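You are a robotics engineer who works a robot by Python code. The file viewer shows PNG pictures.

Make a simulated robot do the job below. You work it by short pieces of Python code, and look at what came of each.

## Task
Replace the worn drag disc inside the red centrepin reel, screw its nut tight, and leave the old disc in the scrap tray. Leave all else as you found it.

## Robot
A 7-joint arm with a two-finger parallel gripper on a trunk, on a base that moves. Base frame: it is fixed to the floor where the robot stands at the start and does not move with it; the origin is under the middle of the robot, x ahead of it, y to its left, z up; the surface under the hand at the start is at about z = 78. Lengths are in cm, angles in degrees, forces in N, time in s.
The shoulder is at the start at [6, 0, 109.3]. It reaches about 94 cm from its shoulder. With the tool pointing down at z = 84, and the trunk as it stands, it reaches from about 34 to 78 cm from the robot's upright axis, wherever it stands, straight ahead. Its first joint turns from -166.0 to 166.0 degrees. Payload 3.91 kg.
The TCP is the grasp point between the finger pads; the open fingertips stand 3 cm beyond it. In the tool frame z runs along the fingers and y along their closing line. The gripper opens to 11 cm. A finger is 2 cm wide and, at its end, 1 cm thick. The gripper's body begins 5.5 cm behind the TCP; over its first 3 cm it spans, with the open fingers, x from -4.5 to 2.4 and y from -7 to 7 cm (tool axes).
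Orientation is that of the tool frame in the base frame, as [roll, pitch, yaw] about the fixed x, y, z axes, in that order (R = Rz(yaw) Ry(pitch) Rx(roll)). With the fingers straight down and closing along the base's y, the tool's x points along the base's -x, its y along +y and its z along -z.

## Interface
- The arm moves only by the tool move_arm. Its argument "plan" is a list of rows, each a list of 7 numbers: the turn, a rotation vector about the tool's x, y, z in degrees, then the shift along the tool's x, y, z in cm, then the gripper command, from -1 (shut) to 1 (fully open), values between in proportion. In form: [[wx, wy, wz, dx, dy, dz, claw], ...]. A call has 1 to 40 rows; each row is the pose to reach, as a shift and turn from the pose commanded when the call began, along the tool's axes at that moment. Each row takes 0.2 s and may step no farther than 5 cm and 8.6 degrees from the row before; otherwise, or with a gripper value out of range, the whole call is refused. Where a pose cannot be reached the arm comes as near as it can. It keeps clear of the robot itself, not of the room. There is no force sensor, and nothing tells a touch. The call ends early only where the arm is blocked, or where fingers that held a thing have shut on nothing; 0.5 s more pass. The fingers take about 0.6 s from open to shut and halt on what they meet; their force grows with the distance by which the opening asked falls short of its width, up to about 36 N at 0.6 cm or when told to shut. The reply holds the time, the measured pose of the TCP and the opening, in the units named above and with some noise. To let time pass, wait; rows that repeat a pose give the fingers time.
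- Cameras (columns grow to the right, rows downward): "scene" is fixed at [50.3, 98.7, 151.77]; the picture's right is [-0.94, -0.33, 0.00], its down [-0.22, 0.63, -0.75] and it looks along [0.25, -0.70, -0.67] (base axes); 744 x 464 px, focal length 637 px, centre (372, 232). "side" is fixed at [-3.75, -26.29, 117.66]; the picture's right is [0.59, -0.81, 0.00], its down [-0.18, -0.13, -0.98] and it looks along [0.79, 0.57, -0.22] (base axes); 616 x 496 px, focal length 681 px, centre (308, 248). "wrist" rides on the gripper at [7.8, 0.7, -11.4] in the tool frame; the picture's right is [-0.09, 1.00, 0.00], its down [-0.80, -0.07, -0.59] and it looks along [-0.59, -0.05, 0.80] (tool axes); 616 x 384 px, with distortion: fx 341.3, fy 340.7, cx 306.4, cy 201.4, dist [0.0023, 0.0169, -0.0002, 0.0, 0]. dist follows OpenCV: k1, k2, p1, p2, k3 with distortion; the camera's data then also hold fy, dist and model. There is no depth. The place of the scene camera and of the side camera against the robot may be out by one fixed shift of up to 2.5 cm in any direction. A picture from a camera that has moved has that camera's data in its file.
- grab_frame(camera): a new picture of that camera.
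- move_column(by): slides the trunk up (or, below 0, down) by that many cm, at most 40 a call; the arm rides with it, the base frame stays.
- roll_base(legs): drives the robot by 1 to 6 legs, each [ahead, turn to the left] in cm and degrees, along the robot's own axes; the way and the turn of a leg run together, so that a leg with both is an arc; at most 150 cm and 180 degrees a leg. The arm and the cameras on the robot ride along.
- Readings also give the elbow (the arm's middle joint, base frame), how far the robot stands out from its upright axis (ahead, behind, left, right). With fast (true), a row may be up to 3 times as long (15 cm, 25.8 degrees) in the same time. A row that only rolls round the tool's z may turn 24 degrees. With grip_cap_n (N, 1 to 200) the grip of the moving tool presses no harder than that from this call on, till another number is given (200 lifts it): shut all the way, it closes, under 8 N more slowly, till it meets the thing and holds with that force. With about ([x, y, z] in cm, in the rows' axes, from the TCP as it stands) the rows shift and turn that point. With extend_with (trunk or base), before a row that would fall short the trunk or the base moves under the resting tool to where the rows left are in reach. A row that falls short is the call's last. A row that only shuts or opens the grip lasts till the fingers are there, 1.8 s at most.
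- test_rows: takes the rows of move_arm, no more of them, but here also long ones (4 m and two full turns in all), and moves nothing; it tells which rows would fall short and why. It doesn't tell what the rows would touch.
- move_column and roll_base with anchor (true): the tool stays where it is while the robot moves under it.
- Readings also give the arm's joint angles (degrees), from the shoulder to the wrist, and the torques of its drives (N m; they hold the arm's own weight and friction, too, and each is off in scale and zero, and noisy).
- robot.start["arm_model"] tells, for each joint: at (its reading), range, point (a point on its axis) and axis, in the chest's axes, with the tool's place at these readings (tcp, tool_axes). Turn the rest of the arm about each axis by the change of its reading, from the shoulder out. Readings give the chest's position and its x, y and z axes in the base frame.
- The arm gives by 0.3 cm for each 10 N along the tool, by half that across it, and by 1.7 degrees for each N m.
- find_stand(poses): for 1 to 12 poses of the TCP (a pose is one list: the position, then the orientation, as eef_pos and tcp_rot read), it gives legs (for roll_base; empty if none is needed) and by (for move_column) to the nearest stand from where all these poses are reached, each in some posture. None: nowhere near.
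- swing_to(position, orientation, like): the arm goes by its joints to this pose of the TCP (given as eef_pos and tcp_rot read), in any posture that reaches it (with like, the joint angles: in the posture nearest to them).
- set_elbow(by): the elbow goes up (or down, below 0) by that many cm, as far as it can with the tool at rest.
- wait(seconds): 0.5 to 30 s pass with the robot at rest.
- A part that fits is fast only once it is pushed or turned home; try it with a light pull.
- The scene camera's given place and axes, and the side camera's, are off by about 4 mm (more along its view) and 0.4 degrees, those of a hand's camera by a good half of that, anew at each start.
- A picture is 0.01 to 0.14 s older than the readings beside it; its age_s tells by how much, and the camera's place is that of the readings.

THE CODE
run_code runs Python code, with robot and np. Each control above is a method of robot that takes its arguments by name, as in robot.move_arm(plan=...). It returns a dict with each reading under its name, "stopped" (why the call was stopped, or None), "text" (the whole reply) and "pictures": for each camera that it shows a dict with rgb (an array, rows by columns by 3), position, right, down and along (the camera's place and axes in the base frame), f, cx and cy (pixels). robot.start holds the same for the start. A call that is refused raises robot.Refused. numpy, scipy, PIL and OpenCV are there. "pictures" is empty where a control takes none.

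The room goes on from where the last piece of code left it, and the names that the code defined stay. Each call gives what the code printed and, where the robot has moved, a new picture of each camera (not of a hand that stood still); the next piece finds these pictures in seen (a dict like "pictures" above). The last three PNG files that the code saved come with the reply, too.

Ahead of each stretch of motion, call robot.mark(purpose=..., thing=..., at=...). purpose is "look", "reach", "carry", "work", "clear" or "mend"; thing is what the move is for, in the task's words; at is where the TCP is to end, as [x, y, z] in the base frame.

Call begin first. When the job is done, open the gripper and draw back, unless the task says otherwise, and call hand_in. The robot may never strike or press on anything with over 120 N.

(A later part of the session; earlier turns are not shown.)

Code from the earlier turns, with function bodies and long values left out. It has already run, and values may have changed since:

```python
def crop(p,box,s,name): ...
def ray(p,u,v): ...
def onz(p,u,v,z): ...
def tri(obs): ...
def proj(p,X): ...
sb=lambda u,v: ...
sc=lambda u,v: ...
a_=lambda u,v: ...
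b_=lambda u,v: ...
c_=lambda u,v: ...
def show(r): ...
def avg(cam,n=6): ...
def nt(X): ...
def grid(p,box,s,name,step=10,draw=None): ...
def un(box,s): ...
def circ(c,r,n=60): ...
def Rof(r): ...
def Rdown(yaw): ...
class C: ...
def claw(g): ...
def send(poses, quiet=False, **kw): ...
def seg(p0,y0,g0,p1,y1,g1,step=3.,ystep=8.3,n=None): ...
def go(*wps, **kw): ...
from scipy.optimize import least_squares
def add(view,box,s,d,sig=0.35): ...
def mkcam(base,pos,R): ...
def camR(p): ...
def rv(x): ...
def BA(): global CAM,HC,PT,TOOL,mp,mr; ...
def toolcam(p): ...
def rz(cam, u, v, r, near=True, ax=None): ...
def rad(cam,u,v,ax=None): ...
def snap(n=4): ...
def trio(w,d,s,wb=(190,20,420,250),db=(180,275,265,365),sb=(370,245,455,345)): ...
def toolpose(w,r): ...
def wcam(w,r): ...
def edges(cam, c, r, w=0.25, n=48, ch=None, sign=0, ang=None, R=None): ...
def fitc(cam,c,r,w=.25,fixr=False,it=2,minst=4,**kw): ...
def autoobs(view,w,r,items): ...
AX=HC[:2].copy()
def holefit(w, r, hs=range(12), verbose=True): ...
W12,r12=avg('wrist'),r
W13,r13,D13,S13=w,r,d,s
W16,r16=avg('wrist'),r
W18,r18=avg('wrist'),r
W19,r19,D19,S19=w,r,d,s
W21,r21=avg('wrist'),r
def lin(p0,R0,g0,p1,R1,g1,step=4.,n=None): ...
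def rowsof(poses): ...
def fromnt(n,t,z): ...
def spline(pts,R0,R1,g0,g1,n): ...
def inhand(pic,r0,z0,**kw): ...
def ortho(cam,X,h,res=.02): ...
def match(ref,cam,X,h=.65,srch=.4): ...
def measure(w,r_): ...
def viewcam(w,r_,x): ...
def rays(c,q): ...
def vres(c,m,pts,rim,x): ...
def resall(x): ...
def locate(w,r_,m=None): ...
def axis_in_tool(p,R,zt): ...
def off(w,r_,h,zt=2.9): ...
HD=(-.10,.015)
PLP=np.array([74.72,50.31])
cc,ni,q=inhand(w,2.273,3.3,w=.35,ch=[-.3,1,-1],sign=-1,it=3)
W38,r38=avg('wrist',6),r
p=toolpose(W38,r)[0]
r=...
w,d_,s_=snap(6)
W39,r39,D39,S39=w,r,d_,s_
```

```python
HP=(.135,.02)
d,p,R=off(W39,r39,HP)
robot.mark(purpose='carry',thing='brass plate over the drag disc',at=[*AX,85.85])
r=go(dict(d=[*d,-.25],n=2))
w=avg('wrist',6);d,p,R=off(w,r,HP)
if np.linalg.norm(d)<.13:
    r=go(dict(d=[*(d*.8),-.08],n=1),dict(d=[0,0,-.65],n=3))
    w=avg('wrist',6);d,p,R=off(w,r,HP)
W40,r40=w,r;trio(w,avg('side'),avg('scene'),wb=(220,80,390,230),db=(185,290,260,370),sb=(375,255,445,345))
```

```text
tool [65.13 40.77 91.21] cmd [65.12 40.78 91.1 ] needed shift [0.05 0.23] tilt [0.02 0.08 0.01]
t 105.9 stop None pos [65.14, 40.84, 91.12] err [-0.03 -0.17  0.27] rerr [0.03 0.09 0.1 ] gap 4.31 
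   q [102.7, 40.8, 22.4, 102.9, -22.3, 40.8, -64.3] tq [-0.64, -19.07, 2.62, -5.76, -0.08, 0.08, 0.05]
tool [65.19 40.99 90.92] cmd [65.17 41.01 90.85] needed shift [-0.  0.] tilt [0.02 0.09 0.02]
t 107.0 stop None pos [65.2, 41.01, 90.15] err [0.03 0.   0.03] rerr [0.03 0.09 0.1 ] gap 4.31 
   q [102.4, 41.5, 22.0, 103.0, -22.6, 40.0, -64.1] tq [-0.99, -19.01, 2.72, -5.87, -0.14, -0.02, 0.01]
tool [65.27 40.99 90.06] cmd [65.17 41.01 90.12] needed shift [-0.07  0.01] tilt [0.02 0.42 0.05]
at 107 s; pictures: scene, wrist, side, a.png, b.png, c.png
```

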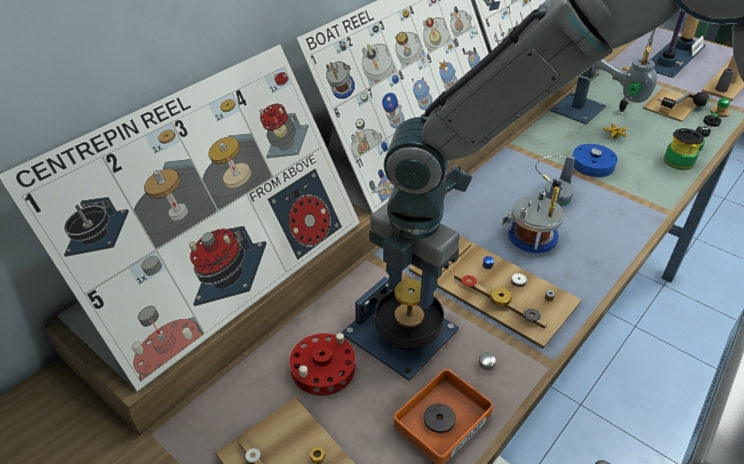

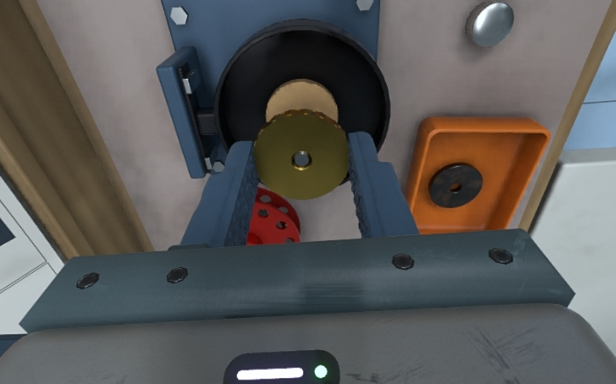

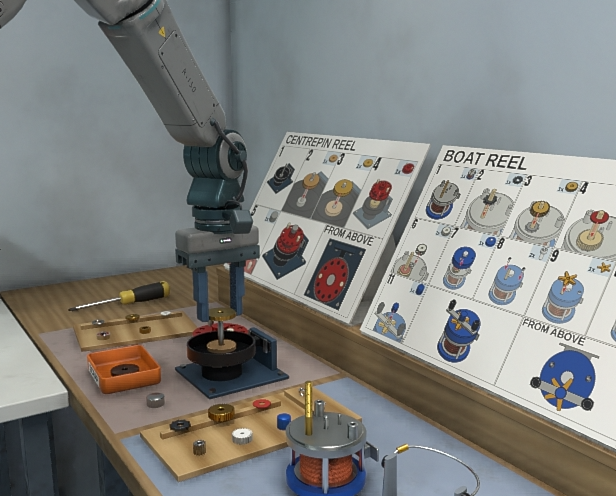

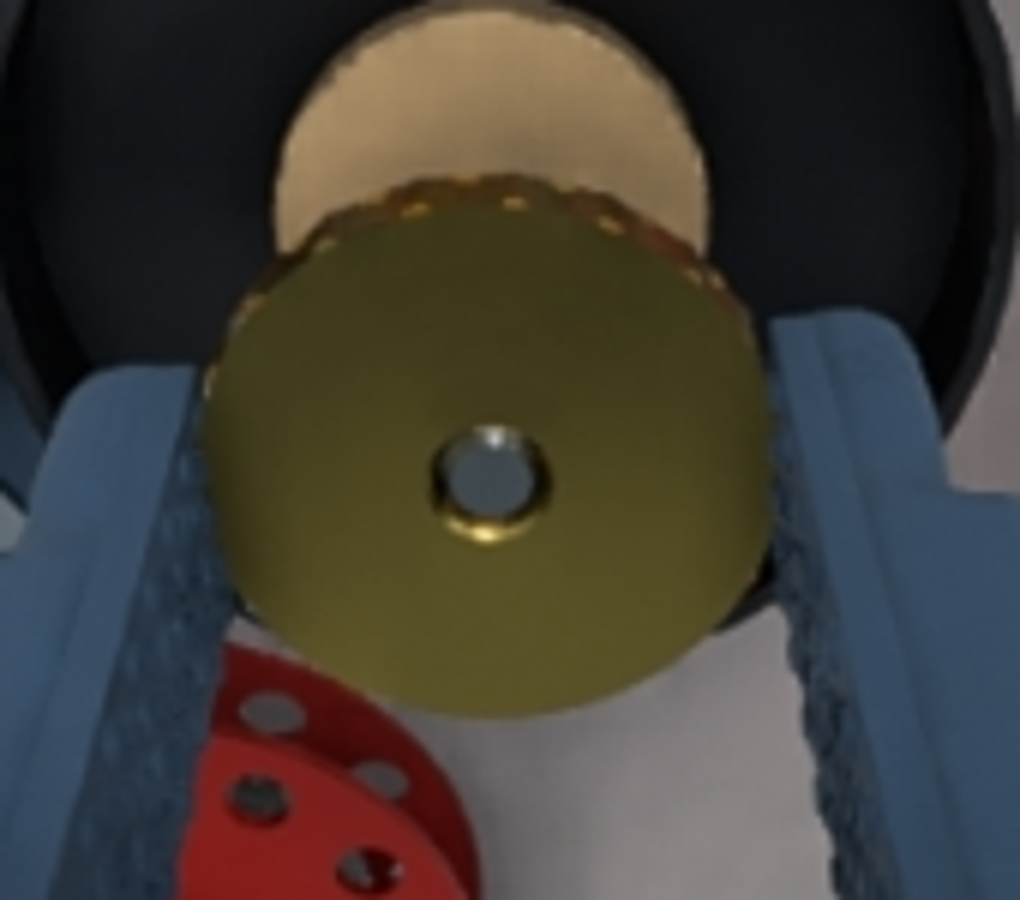

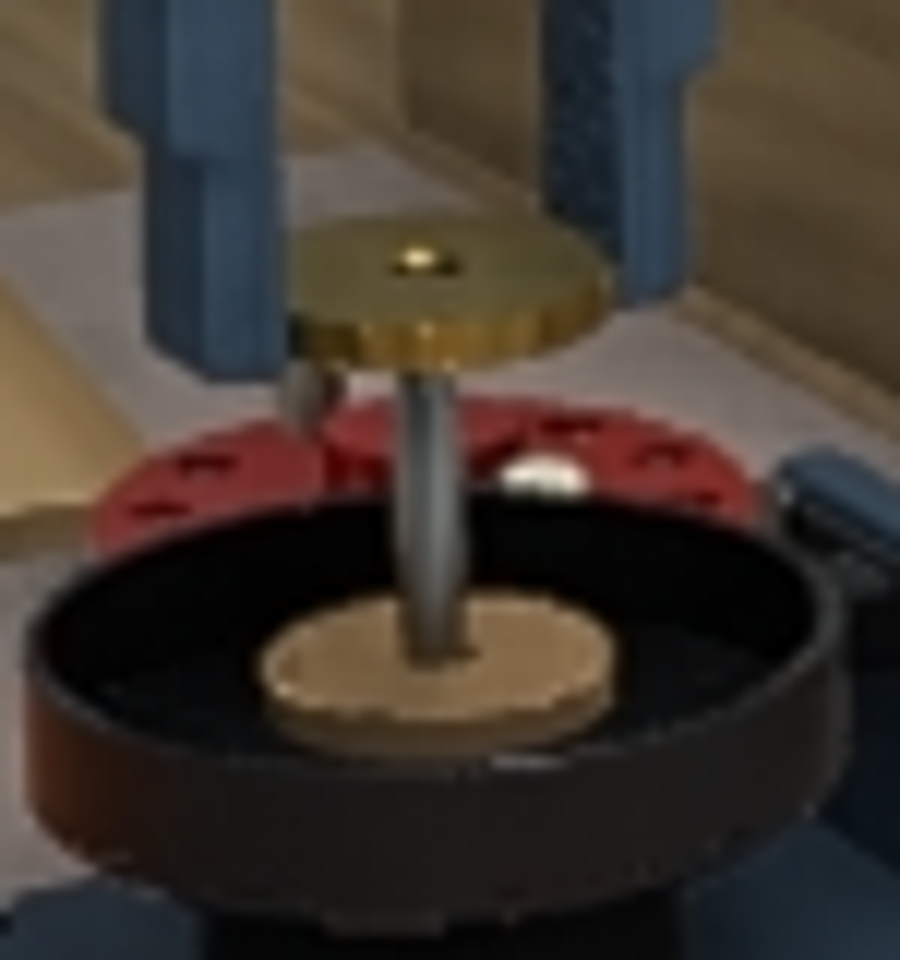

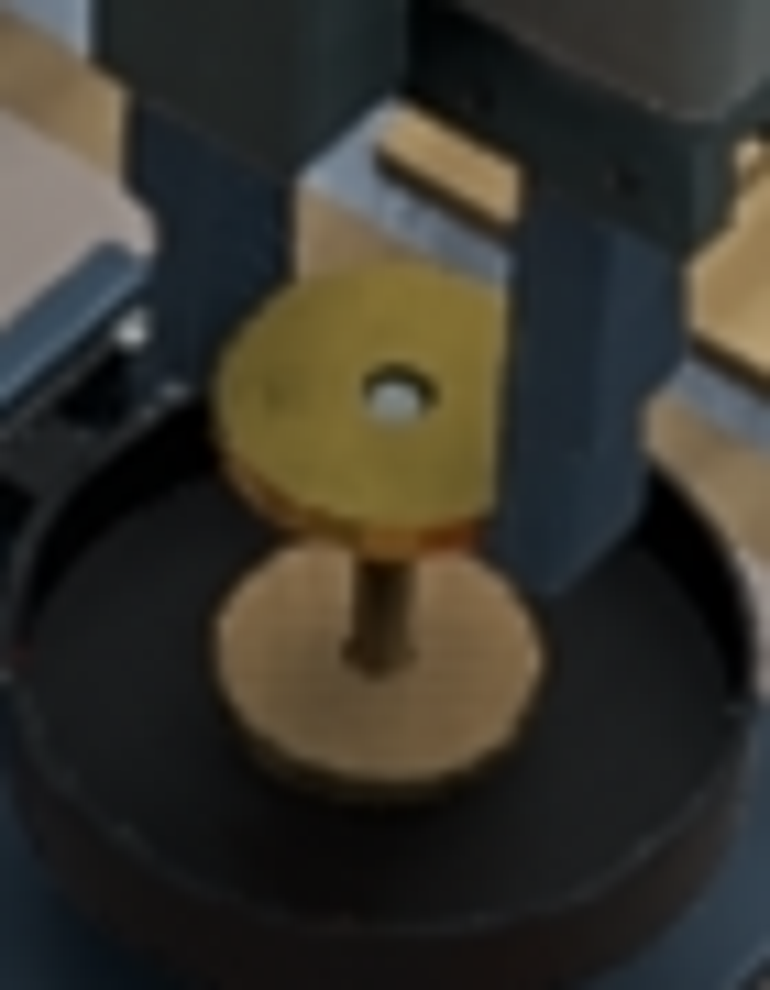

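```python
robot.mark(purpose='work',thing='brass plate over the drag disc',at=[*AX,85.85])
r=go(dict(d=[0,0,-3.7],n=5),dict(p=[C.p[0],C.p[1],85.58],n=3))
w=avg('wrist',6);d,p,R=off(w,r,HP)
W41,r41=w,r;trio(w,avg('side'),avg('scene'),wb=(180,20,430,250),db=(175,290,270,390),sb=(375,255,445,345))
```

```text
t 108.8 stop None pos [65.14, 40.9, 85.92] err [-0.03 -0.11  0.34] rerr [ 0.09 -0.03  0.1 ] gap 4.31 
   q [100.5, 46.1, 19.4, 102.9, -24.4, 35.2, -62.6] tq [-0.45, -17.68, 1.43, -3.5, -0.14, 0.21, 0.05]
tool [65.21 40.99 85.81] cmd [65.17 41.01 85.58] needed shift [-0.03 -0.  ] tilt [0.06 0.02 0.07]
at 109 s; pictures: scene, wrist, side, a.png, b.png, c.png
```

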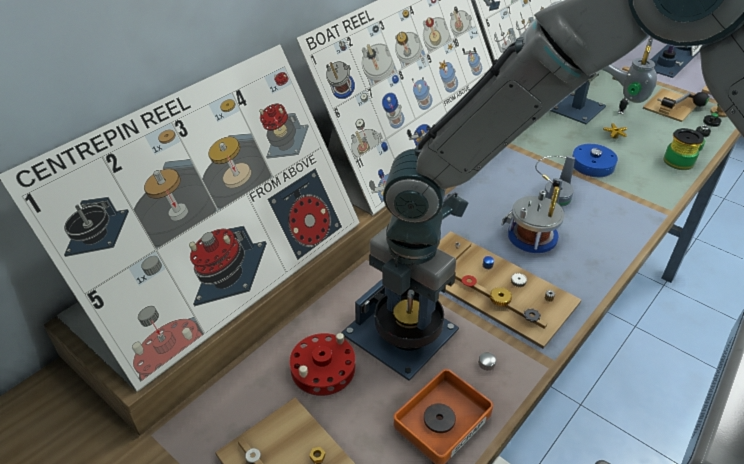

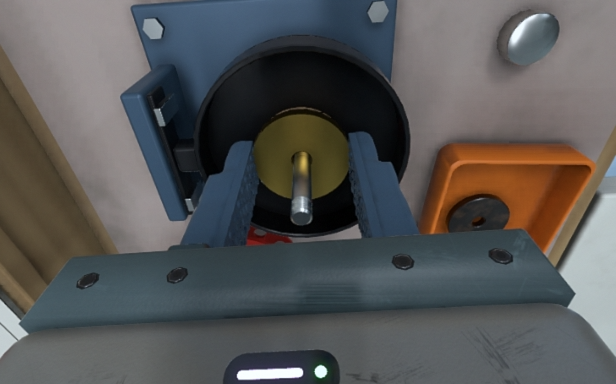

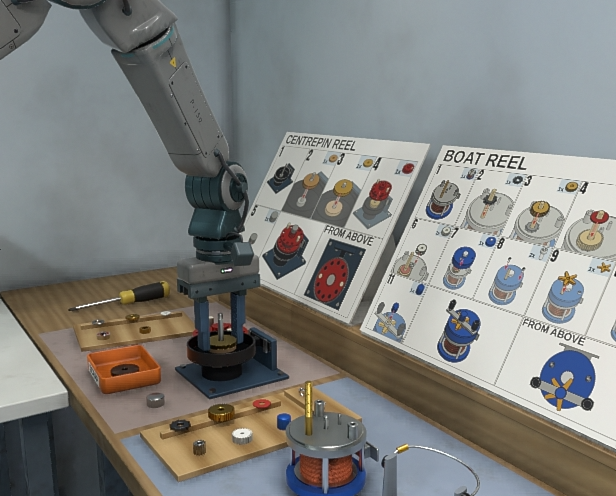

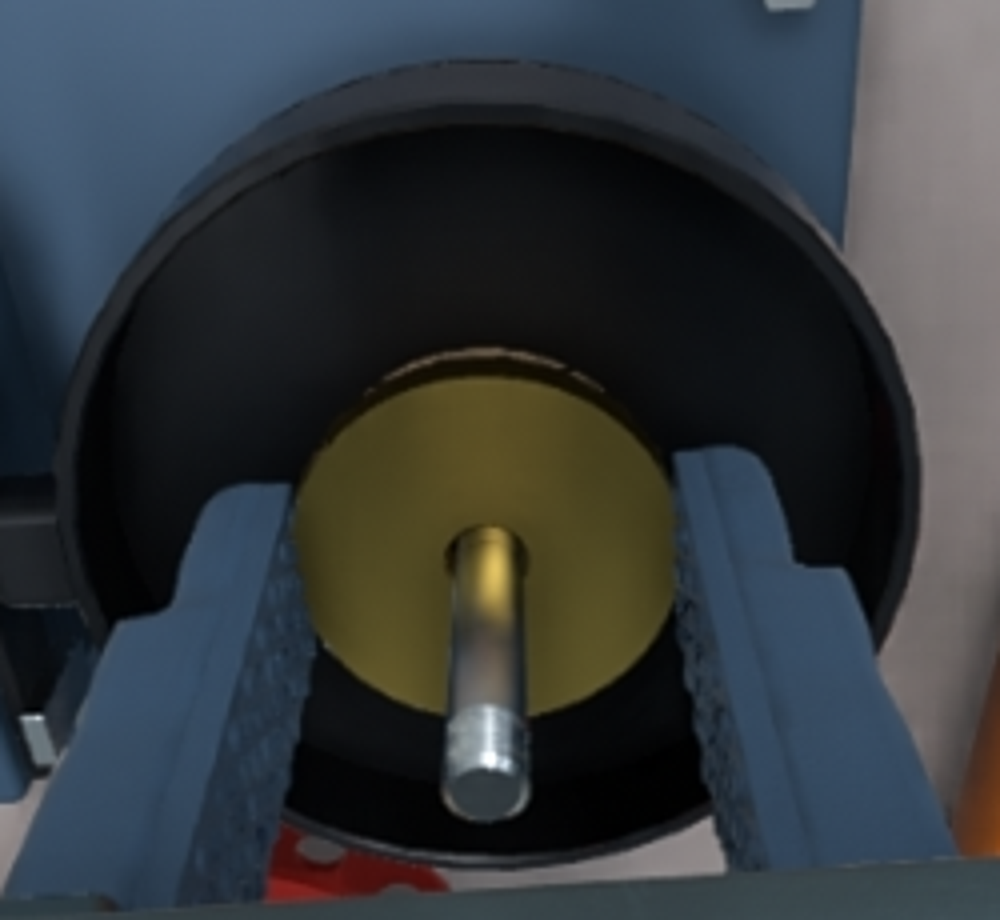

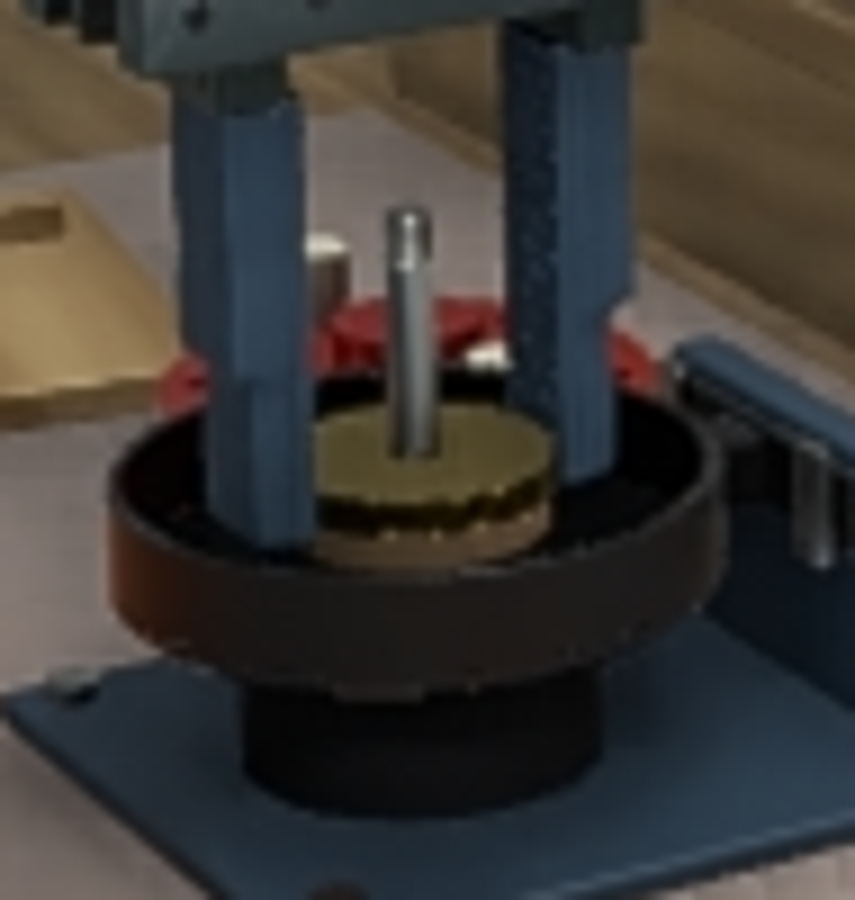

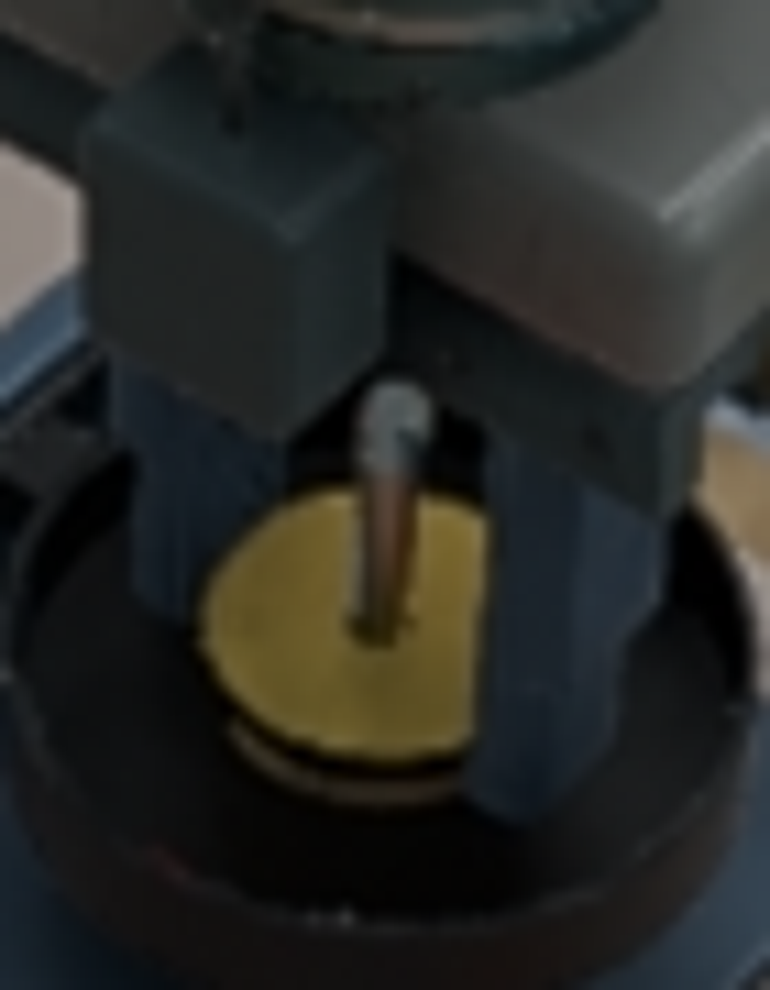

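```python
robot.mark(purpose='clear',thing='brass plate over the drag disc',at=[*AX,85.85])
r=go(dict(d=[0,0,.2],gap=5.6,n=1),dict(n=1))
SPP=np.array([74.86,50.33])
robot.mark(purpose='reach',thing='spool of the red centrepin reel',at=[*SPP,83.15])
r=go(dict(d=[0,0,1.5],n=1),dict(p=[*AX,90.8],n=2),dict(p=[66,41.7,92.2],n=1),dict(p=[73,48.6,90.8],gap=4.0,n=3),dict(p=[*SPP,88],n=1),dict(p=[*SPP,84.5],n=2),dict(p=[*SPP,83.3],n=2))
w,d_,s_=snap(6);W42,r42,D42,S42=w,r,d_,s_;p=toolpose(w,r)[0];print(p)
def spool_in_hand(pic,z0=3.13):
    c=toolcam(pic);ob=[]
    for a in(-91,-61,-31,29,59,89):
        a=np.radians(a+2)
        try: cc,rr,ni,q=fitc(c,[3.69*np.cos(a),3.69*np.sin(a),z0],.45,w=.3,ch=[1,0,0],sign=1,it=3,minst=2)
        except Exception: continue
        if ni>26 and abs(rr-.45)<.06: ob.append((a,proj(c,cc)))
    s=least_squares(lambda x:np.concatenate([proj(c,x[:3]+3.69*np.array([np.cos(a+x[3]),np.sin(a+x[3]),0]))-uv for a,uv in ob]),[0,0,z0,0.],loss='soft_l1',f_scale=.3)
    cc,rr,ni,q=fitc(c,s.x[:3],4.6,w=.2,ang=(-100,100),n=80,minst=3)
    return s.x,len(ob),np.sqrt(np.mean(s.fun**2)).round(2),cc,round(rr,3),ni
for pic,z0 in((W12,3.13),(W13,3.13),(W16,3.1),(w,3.4)): print(spool_in_hand(pic,z0))
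trio(w,d_,s_,wb=(140,0,440,250),db=(175,290,270,390),sb=(365,270,455,360))
```

```text
t 109.5 stop None pos [65.11, 40.98, 85.82] err [-0.06 -0.03  0.04] rerr [ 0.09 -0.03  0.1 ] gap 5.62 
   q [100.6, 46.0, 19.4, 103.1, -24.5, 35.0, -62.6] tq [-1.1, -19.8, 2.9, -4.92, 0.04, 0.13, 0.0]
t 112.3 stop None pos [74.88, 50.23, 83.22] err [ 0.02 -0.1  -0.08] rerr [ 0.09 -0.03  0.1 ] gap 4.03 
   q [87.7, 57.9, 19.8, 82.0, -24.1, 44.3, -55.3] tq [-1.55, -23.09, 2.87, -5.39, -0.06, -0.04, 0.03]
[74.91 50.34 83.23]
(array([-0.03,  0.02,  3.11,  0.  ]), 6, np.float64(0.1), array([0.04, 0.03, 3.11]), np.float64(4.575), 71)
(array([-0.05,  0.01,  3.17,  0.  ]), 5, np.float64(0.38), array([0.02, 0.02, 3.17]), np.float64(4.585), 73)
(array([-0.03,  0.05,  3.07,  0.  ]), 5, np.float64(0.62), array([0.04, 0.05, 3.07]), np.float64(4.563), 69)
(array([ 0.02, -0.06,  3.26,  0.01]), 4, np.float64(0.21), array([ 0.06, -0.05,  3.26]), np.float64(4.592), 70)
at 112 s; pictures: scene, wrist, side, a.png, b.png, c.png
```

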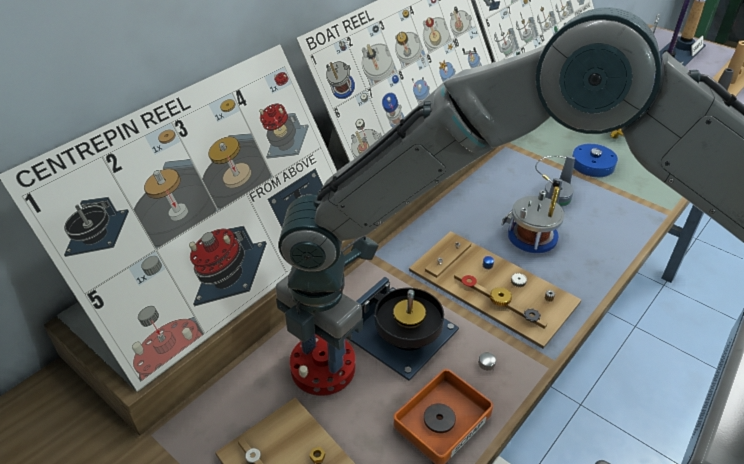

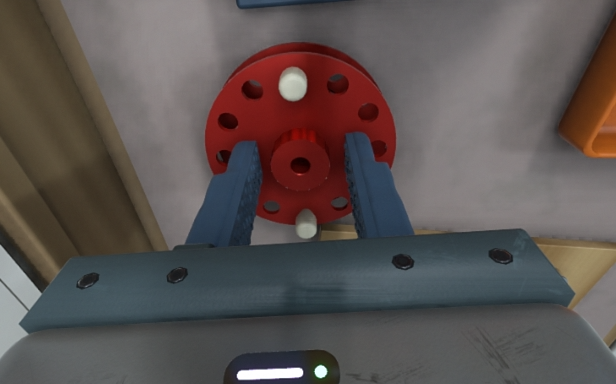

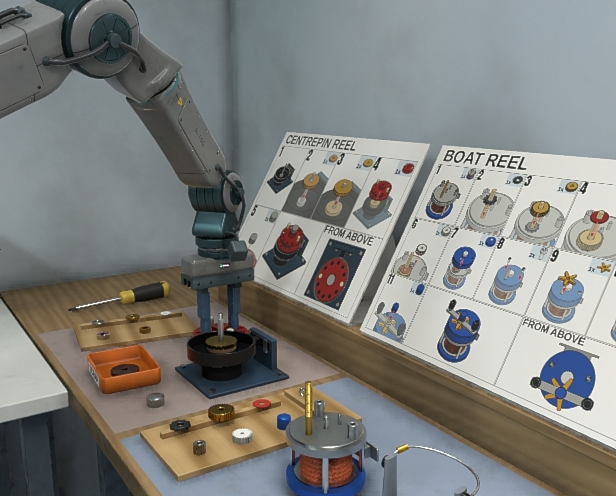

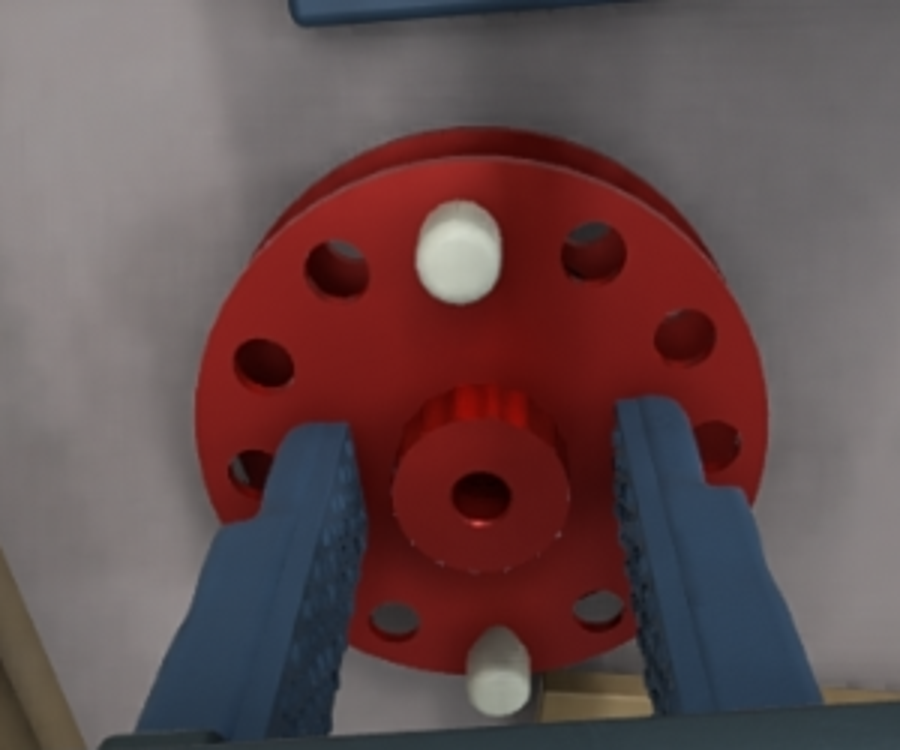

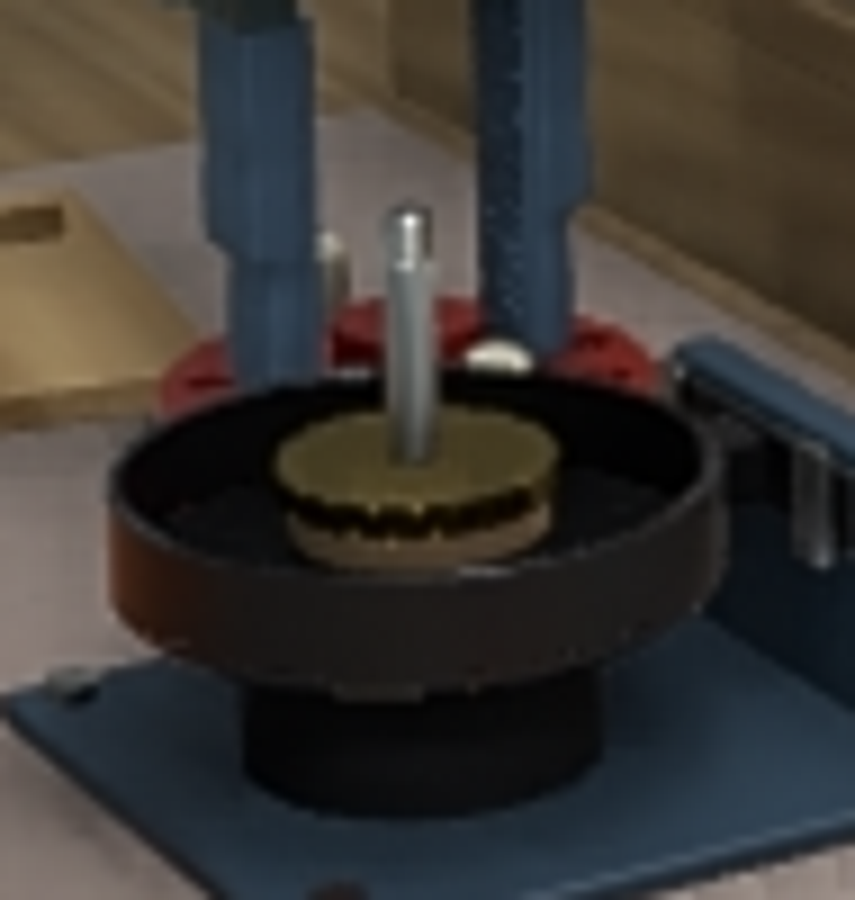

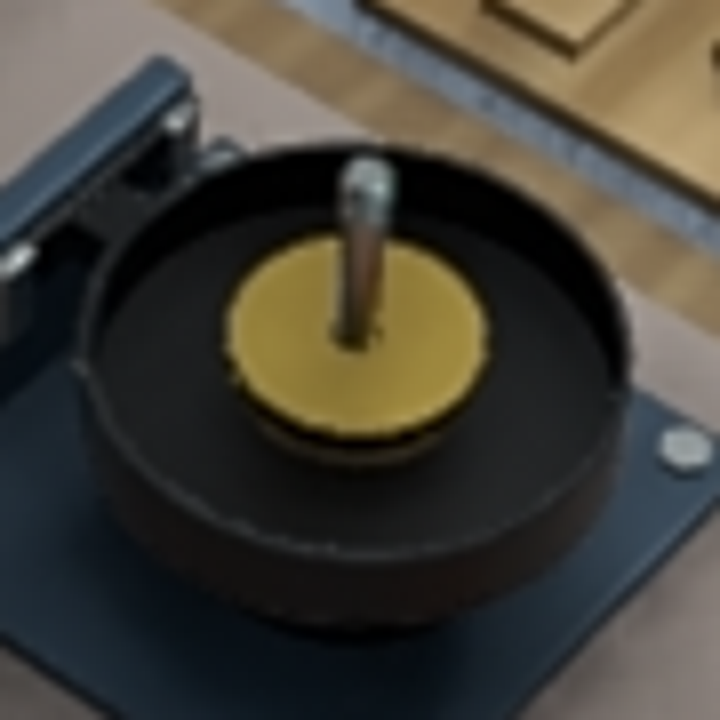

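```python
r=go(dict(d=[.04,-.04,-.12],gap=3.2,n=1),dict(gap=0,n=1))
W43,r43=avg('wrist',6),r;print(spool_in_hand(W43))
if 2.4<r['finger_gap']<2.8:
    robot.mark(purpose='carry',thing='spool of the red centrepin reel',at=[*AX,93.6])
    r=go(dict(d=[0,0,1.2],n=1),dict(p=[74.6,50.1,91.5],n=3),dict(p=[73.2,48.7,94.8],n=1),dict(p=[66.2,41.9,95.2],n=3),dict(p=[65.12,40.86,94.6],n=1),dict(p=[65.12,40.86,93.6],n=2))
w,d_,s_=snap(6);W44,r44,D44,S44=w,r,d_,s_
print(spool_in_hand(w));off(w,r,(0,.03),5.35)
trio(w,d_,s_,wb=(140,0,440,250),db=(175,270,270,370),sb=(365,245,455,360))
```

```text
t 113.0 stop None pos [74.81, 50.41, 83.24] err [-0.09  0.12  0.06] rerr [0.13 0.06 0.1 ] gap 2.62 
   q [87.8, 58.0, 19.8, 81.7, -24.0, 44.5, -55.5] tq [-0.78, -22.62, 2.6, -5.63, -0.14, 0.07, 0.04]
(array([ 0.03,  0.02,  3.17, -0.  ]), 6, np.float64(0.12), array([0.1 , 0.02, 3.17]), np.float64(4.565), 70)
t 115.5 stop None pos [65.17, 40.57, 93.82] err [ 0.05 -0.29  0.22] rerr [ 0.09 -0.03  0.1 ] gap 2.62 
   q [103.9, 37.9, 23.5, 102.6, -20.6, 43.7, -66.0] tq [-0.95, -19.72, 2.7, -5.7, -0.09, 0.0, -0.02]
(array([ 0.04,  0.02,  3.15, -0.  ]), 5, np.float64(0.36), array([0.12, 0.03, 3.15]), np.float64(4.557), 77)
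tool [65.12 40.67 93.7 ] cmd [65.12 40.86 93.6 ] needed shift [0.02 0.18] tilt [ 0.15 -0.02  0.08]
at 116 s; pictures: scene, wrist, side, a.png, b.png, c.png
```

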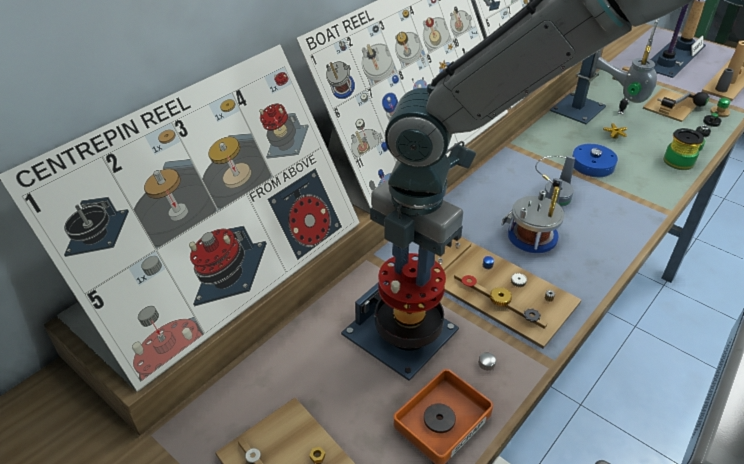

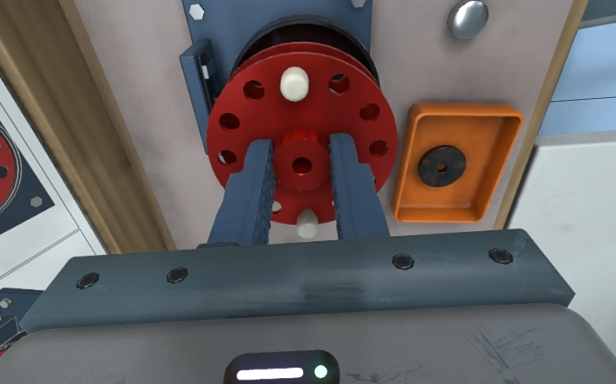

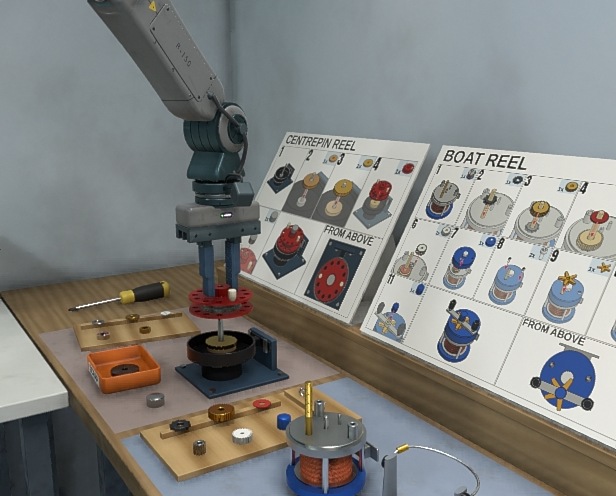

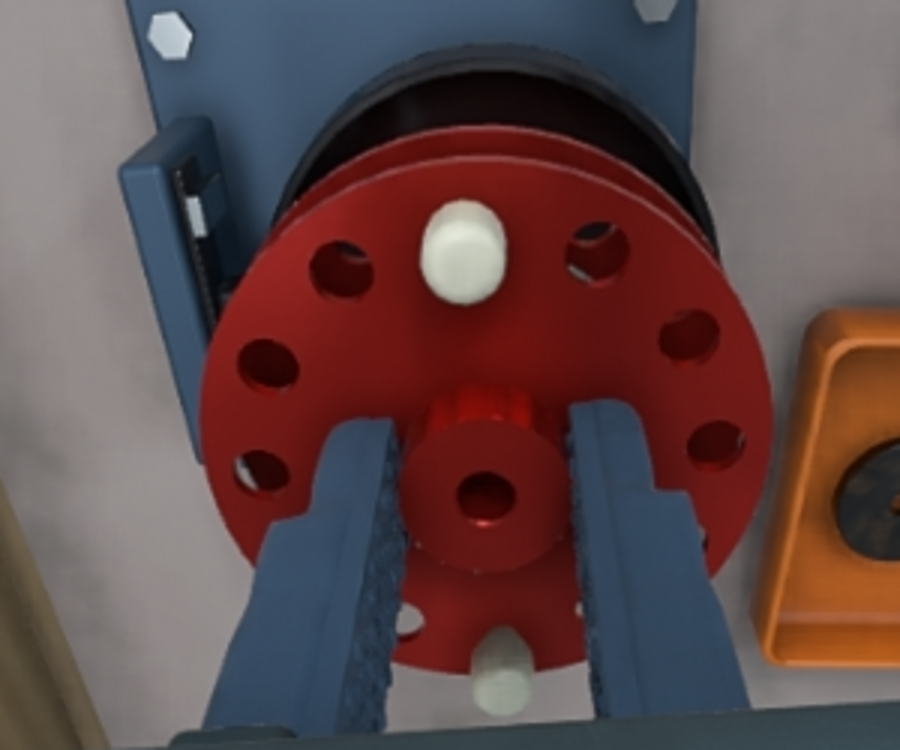

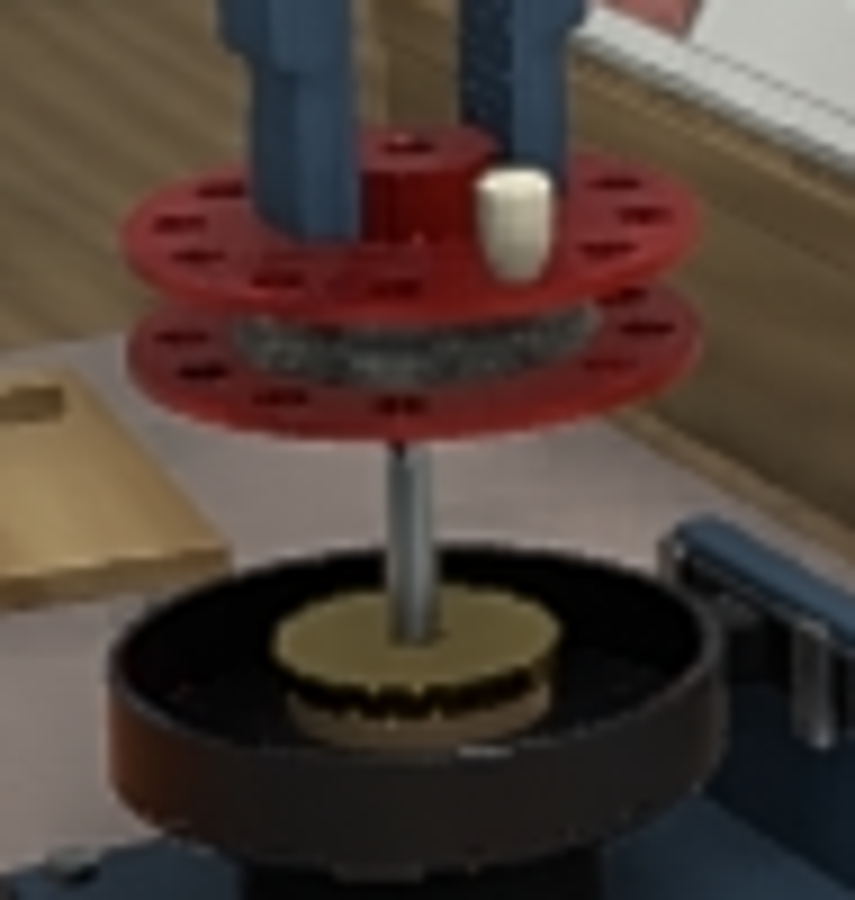

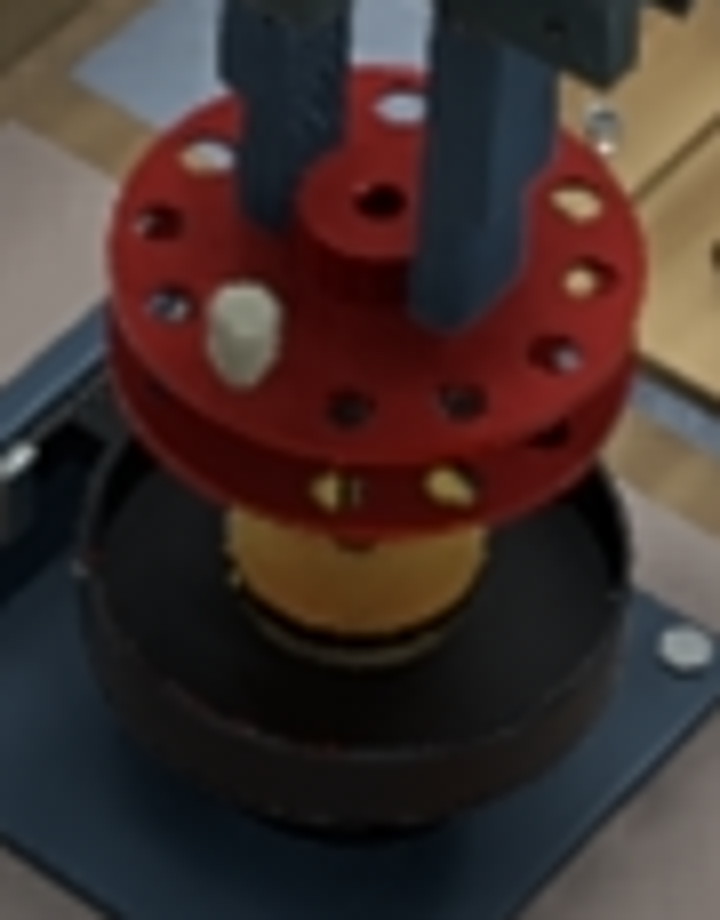

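```python
HS=(.05,.03)
d,p,R=off(W44,r44,HS,5.37)
robot.mark(purpose='carry',thing='spool of the red centrepin reel',at=[*AX,88.85])
r=go(dict(d=[*d,-.35],n=2))
w=avg('wrist',6);d,p,R=off(w,r,HS,5.37)
if np.linalg.norm(d)<.13:
    r=go(dict(d=[*(d*.8),-.1],n=1),dict(d=[0,0,-.7],n=3))
    w=avg('wrist',6);d,p,R=off(w,r,HS,5.37);print(spool_in_hand(w))
W45,r45=w,r;trio(w,avg('side'),avg('scene'),wb=(140,0,440,250),db=(175,270,270,370),sb=(365,245,455,360))
```

```text
tool [65.12 40.67 93.7 ] cmd [65.12 40.86 93.6 ] needed shift [0.04 0.23] tilt [ 0.15 -0.02  0.08]
t 116.2 stop None pos [65.22, 40.93, 93.26] err [ 0.06 -0.16  0.01] rerr [ 0.09 -0.03  0.1 ] gap 2.62 
   q [103.4, 38.3, 23.2, 102.7, -20.8, 43.2, -65.6] tq [-1.04, -18.69, 2.69, -6.28, -0.15, 0.04, 0.06]
tool [65.2  40.97 93.25] cmd [65.16 41.09 93.25] needed shift [-0.05 -0.06] tilt [-0.01 -0.05  0.13]
t 117.4 stop None pos [65.08, 40.94, 92.49] err [-0.04 -0.1   0.04] rerr [ 0.09 -0.03  0.1 ] gap 2.62 
   q [103.2, 39.0, 22.8, 103.0, -21.1, 42.2, -65.3] tq [-1.09, -18.22, 2.29, -5.55, -0.09, -0.03, 0.02]
tool [65.07 40.91 92.49] cmd [65.12 41.04 92.45] needed shift [ 0.07 -0.01] tilt [ 0.12 -0.14  0.06]
(array([ 0.03,  0.02,  3.17, -0.  ]), 5, np.float64(0.13), array([0.11, 0.02, 3.17]), np.float64(4.565), 76)
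at 117 s; pictures: scene, wrist, side, a.png, b.png, c.png
```

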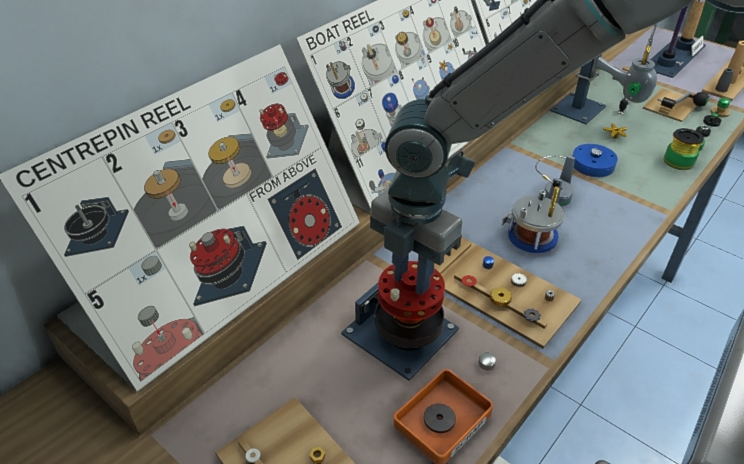

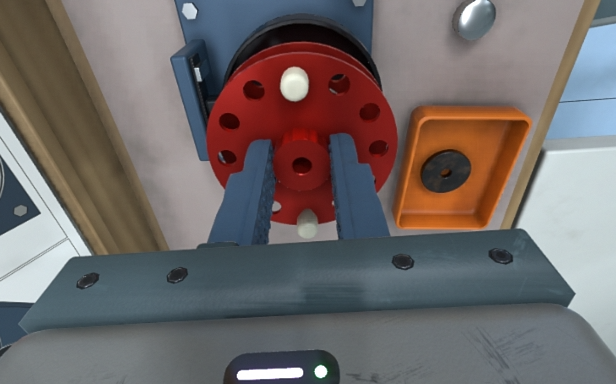

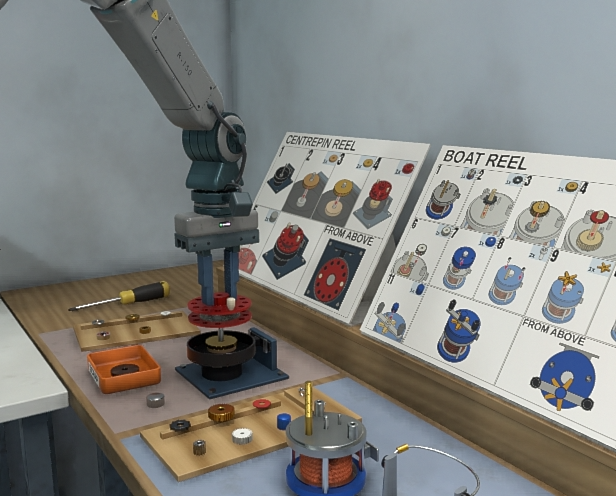

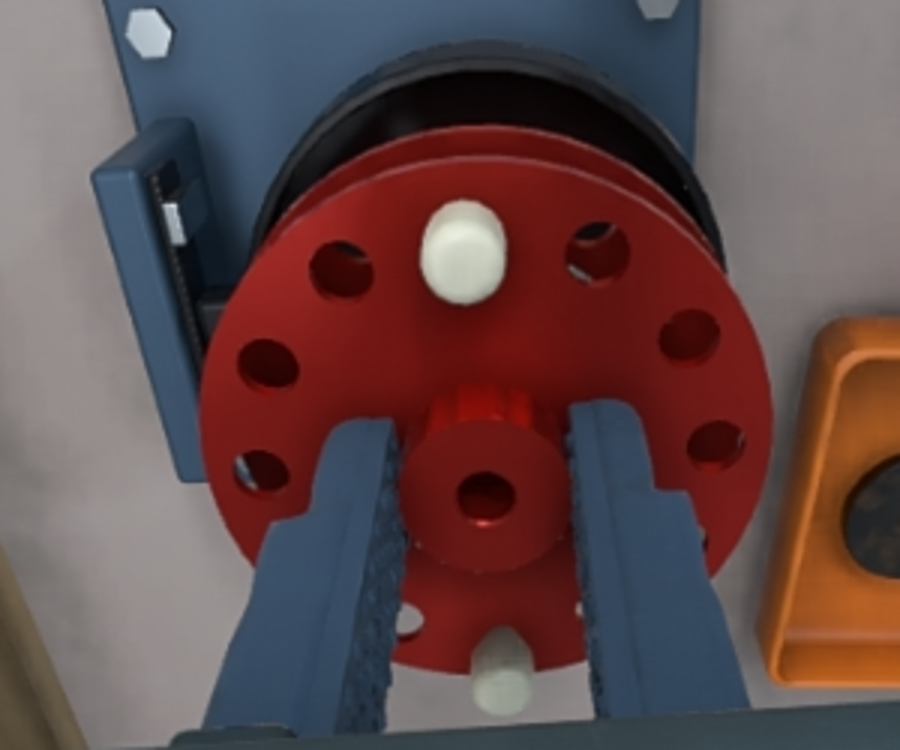

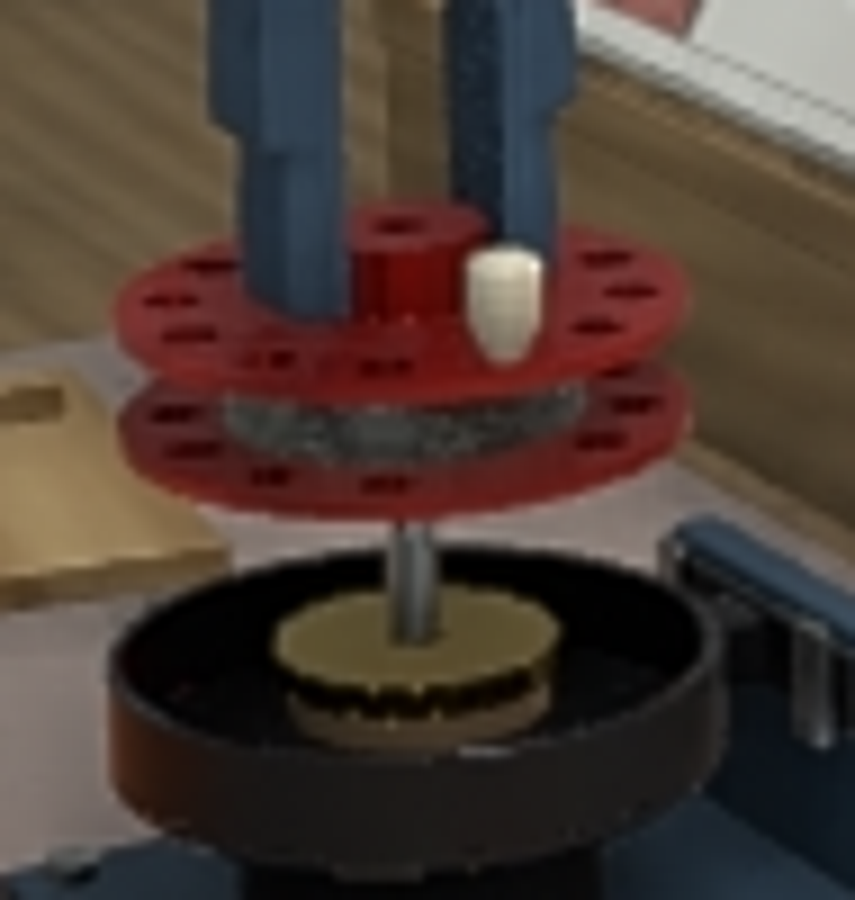

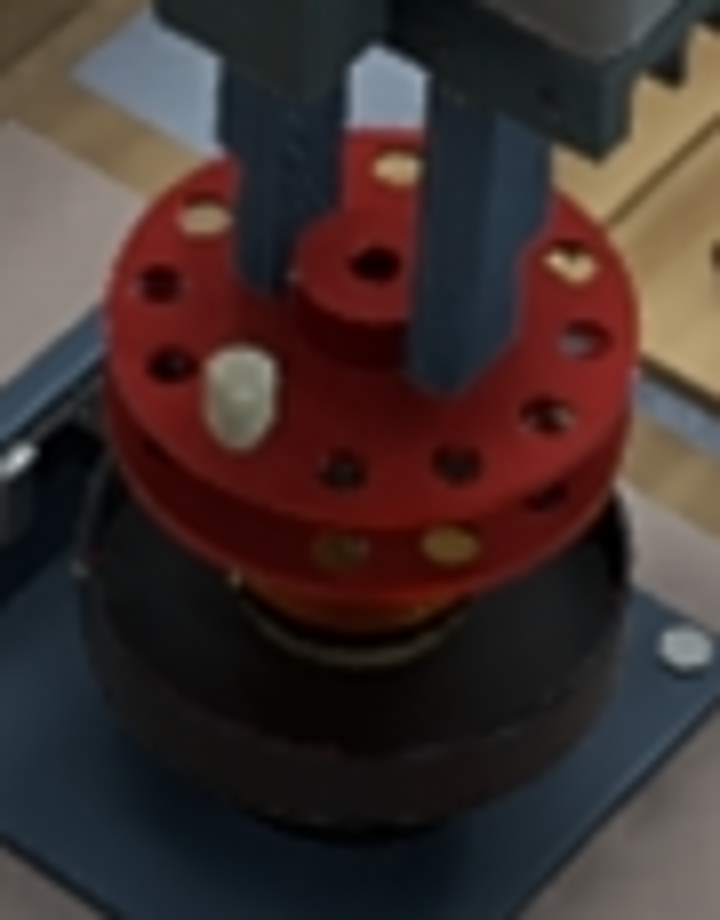

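```python
robot.mark(purpose='work',thing='spool of the red centrepin reel',at=[*AX,88.85])
r=go(dict(d=[.04,-.03,-3.1],n=5),dict(p=[C.p[0]+.04,C.p[1]-.03,88.6],n=3))
w=avg('wrist',6);d,p,R=off(w,r,HS,5.37);sx=spool_in_hand(w);print(sx,'spool top z',p[2]-sx[0][2],'was',88.83-3.11)
W46,r46=w,r;trio(w,avg('side'),avg('scene'),wb=(140,0,440,250))
```

```text
t 119.2 stop None pos [65.25, 40.95, 88.86] err [ 0.09 -0.06  0.26] rerr [ 0.06 -0.13  0.1 ] gap 2.62 
   q [101.5, 42.7, 20.6, 103.1, -22.7, 38.2, -64.0] tq [-2.21, -16.94, 2.4, -3.77, 0.06, -0.31, 0.05]
tool [65.19 40.94 88.9 ] cmd [65.16 41.01 88.6 ] needed shift [-0.03 -0.02] tilt [0.   0.02 0.09]
(array([ 0.03,  0.02,  3.17, -0.  ]), 5, np.float64(0.1), array([0.09, 0.02, 3.17]), np.float64(4.576), 72) spool top z 85.72490857605924 was 85.72
at 119 s; pictures: scene, wrist, side, a.png, b.png, c.png
```

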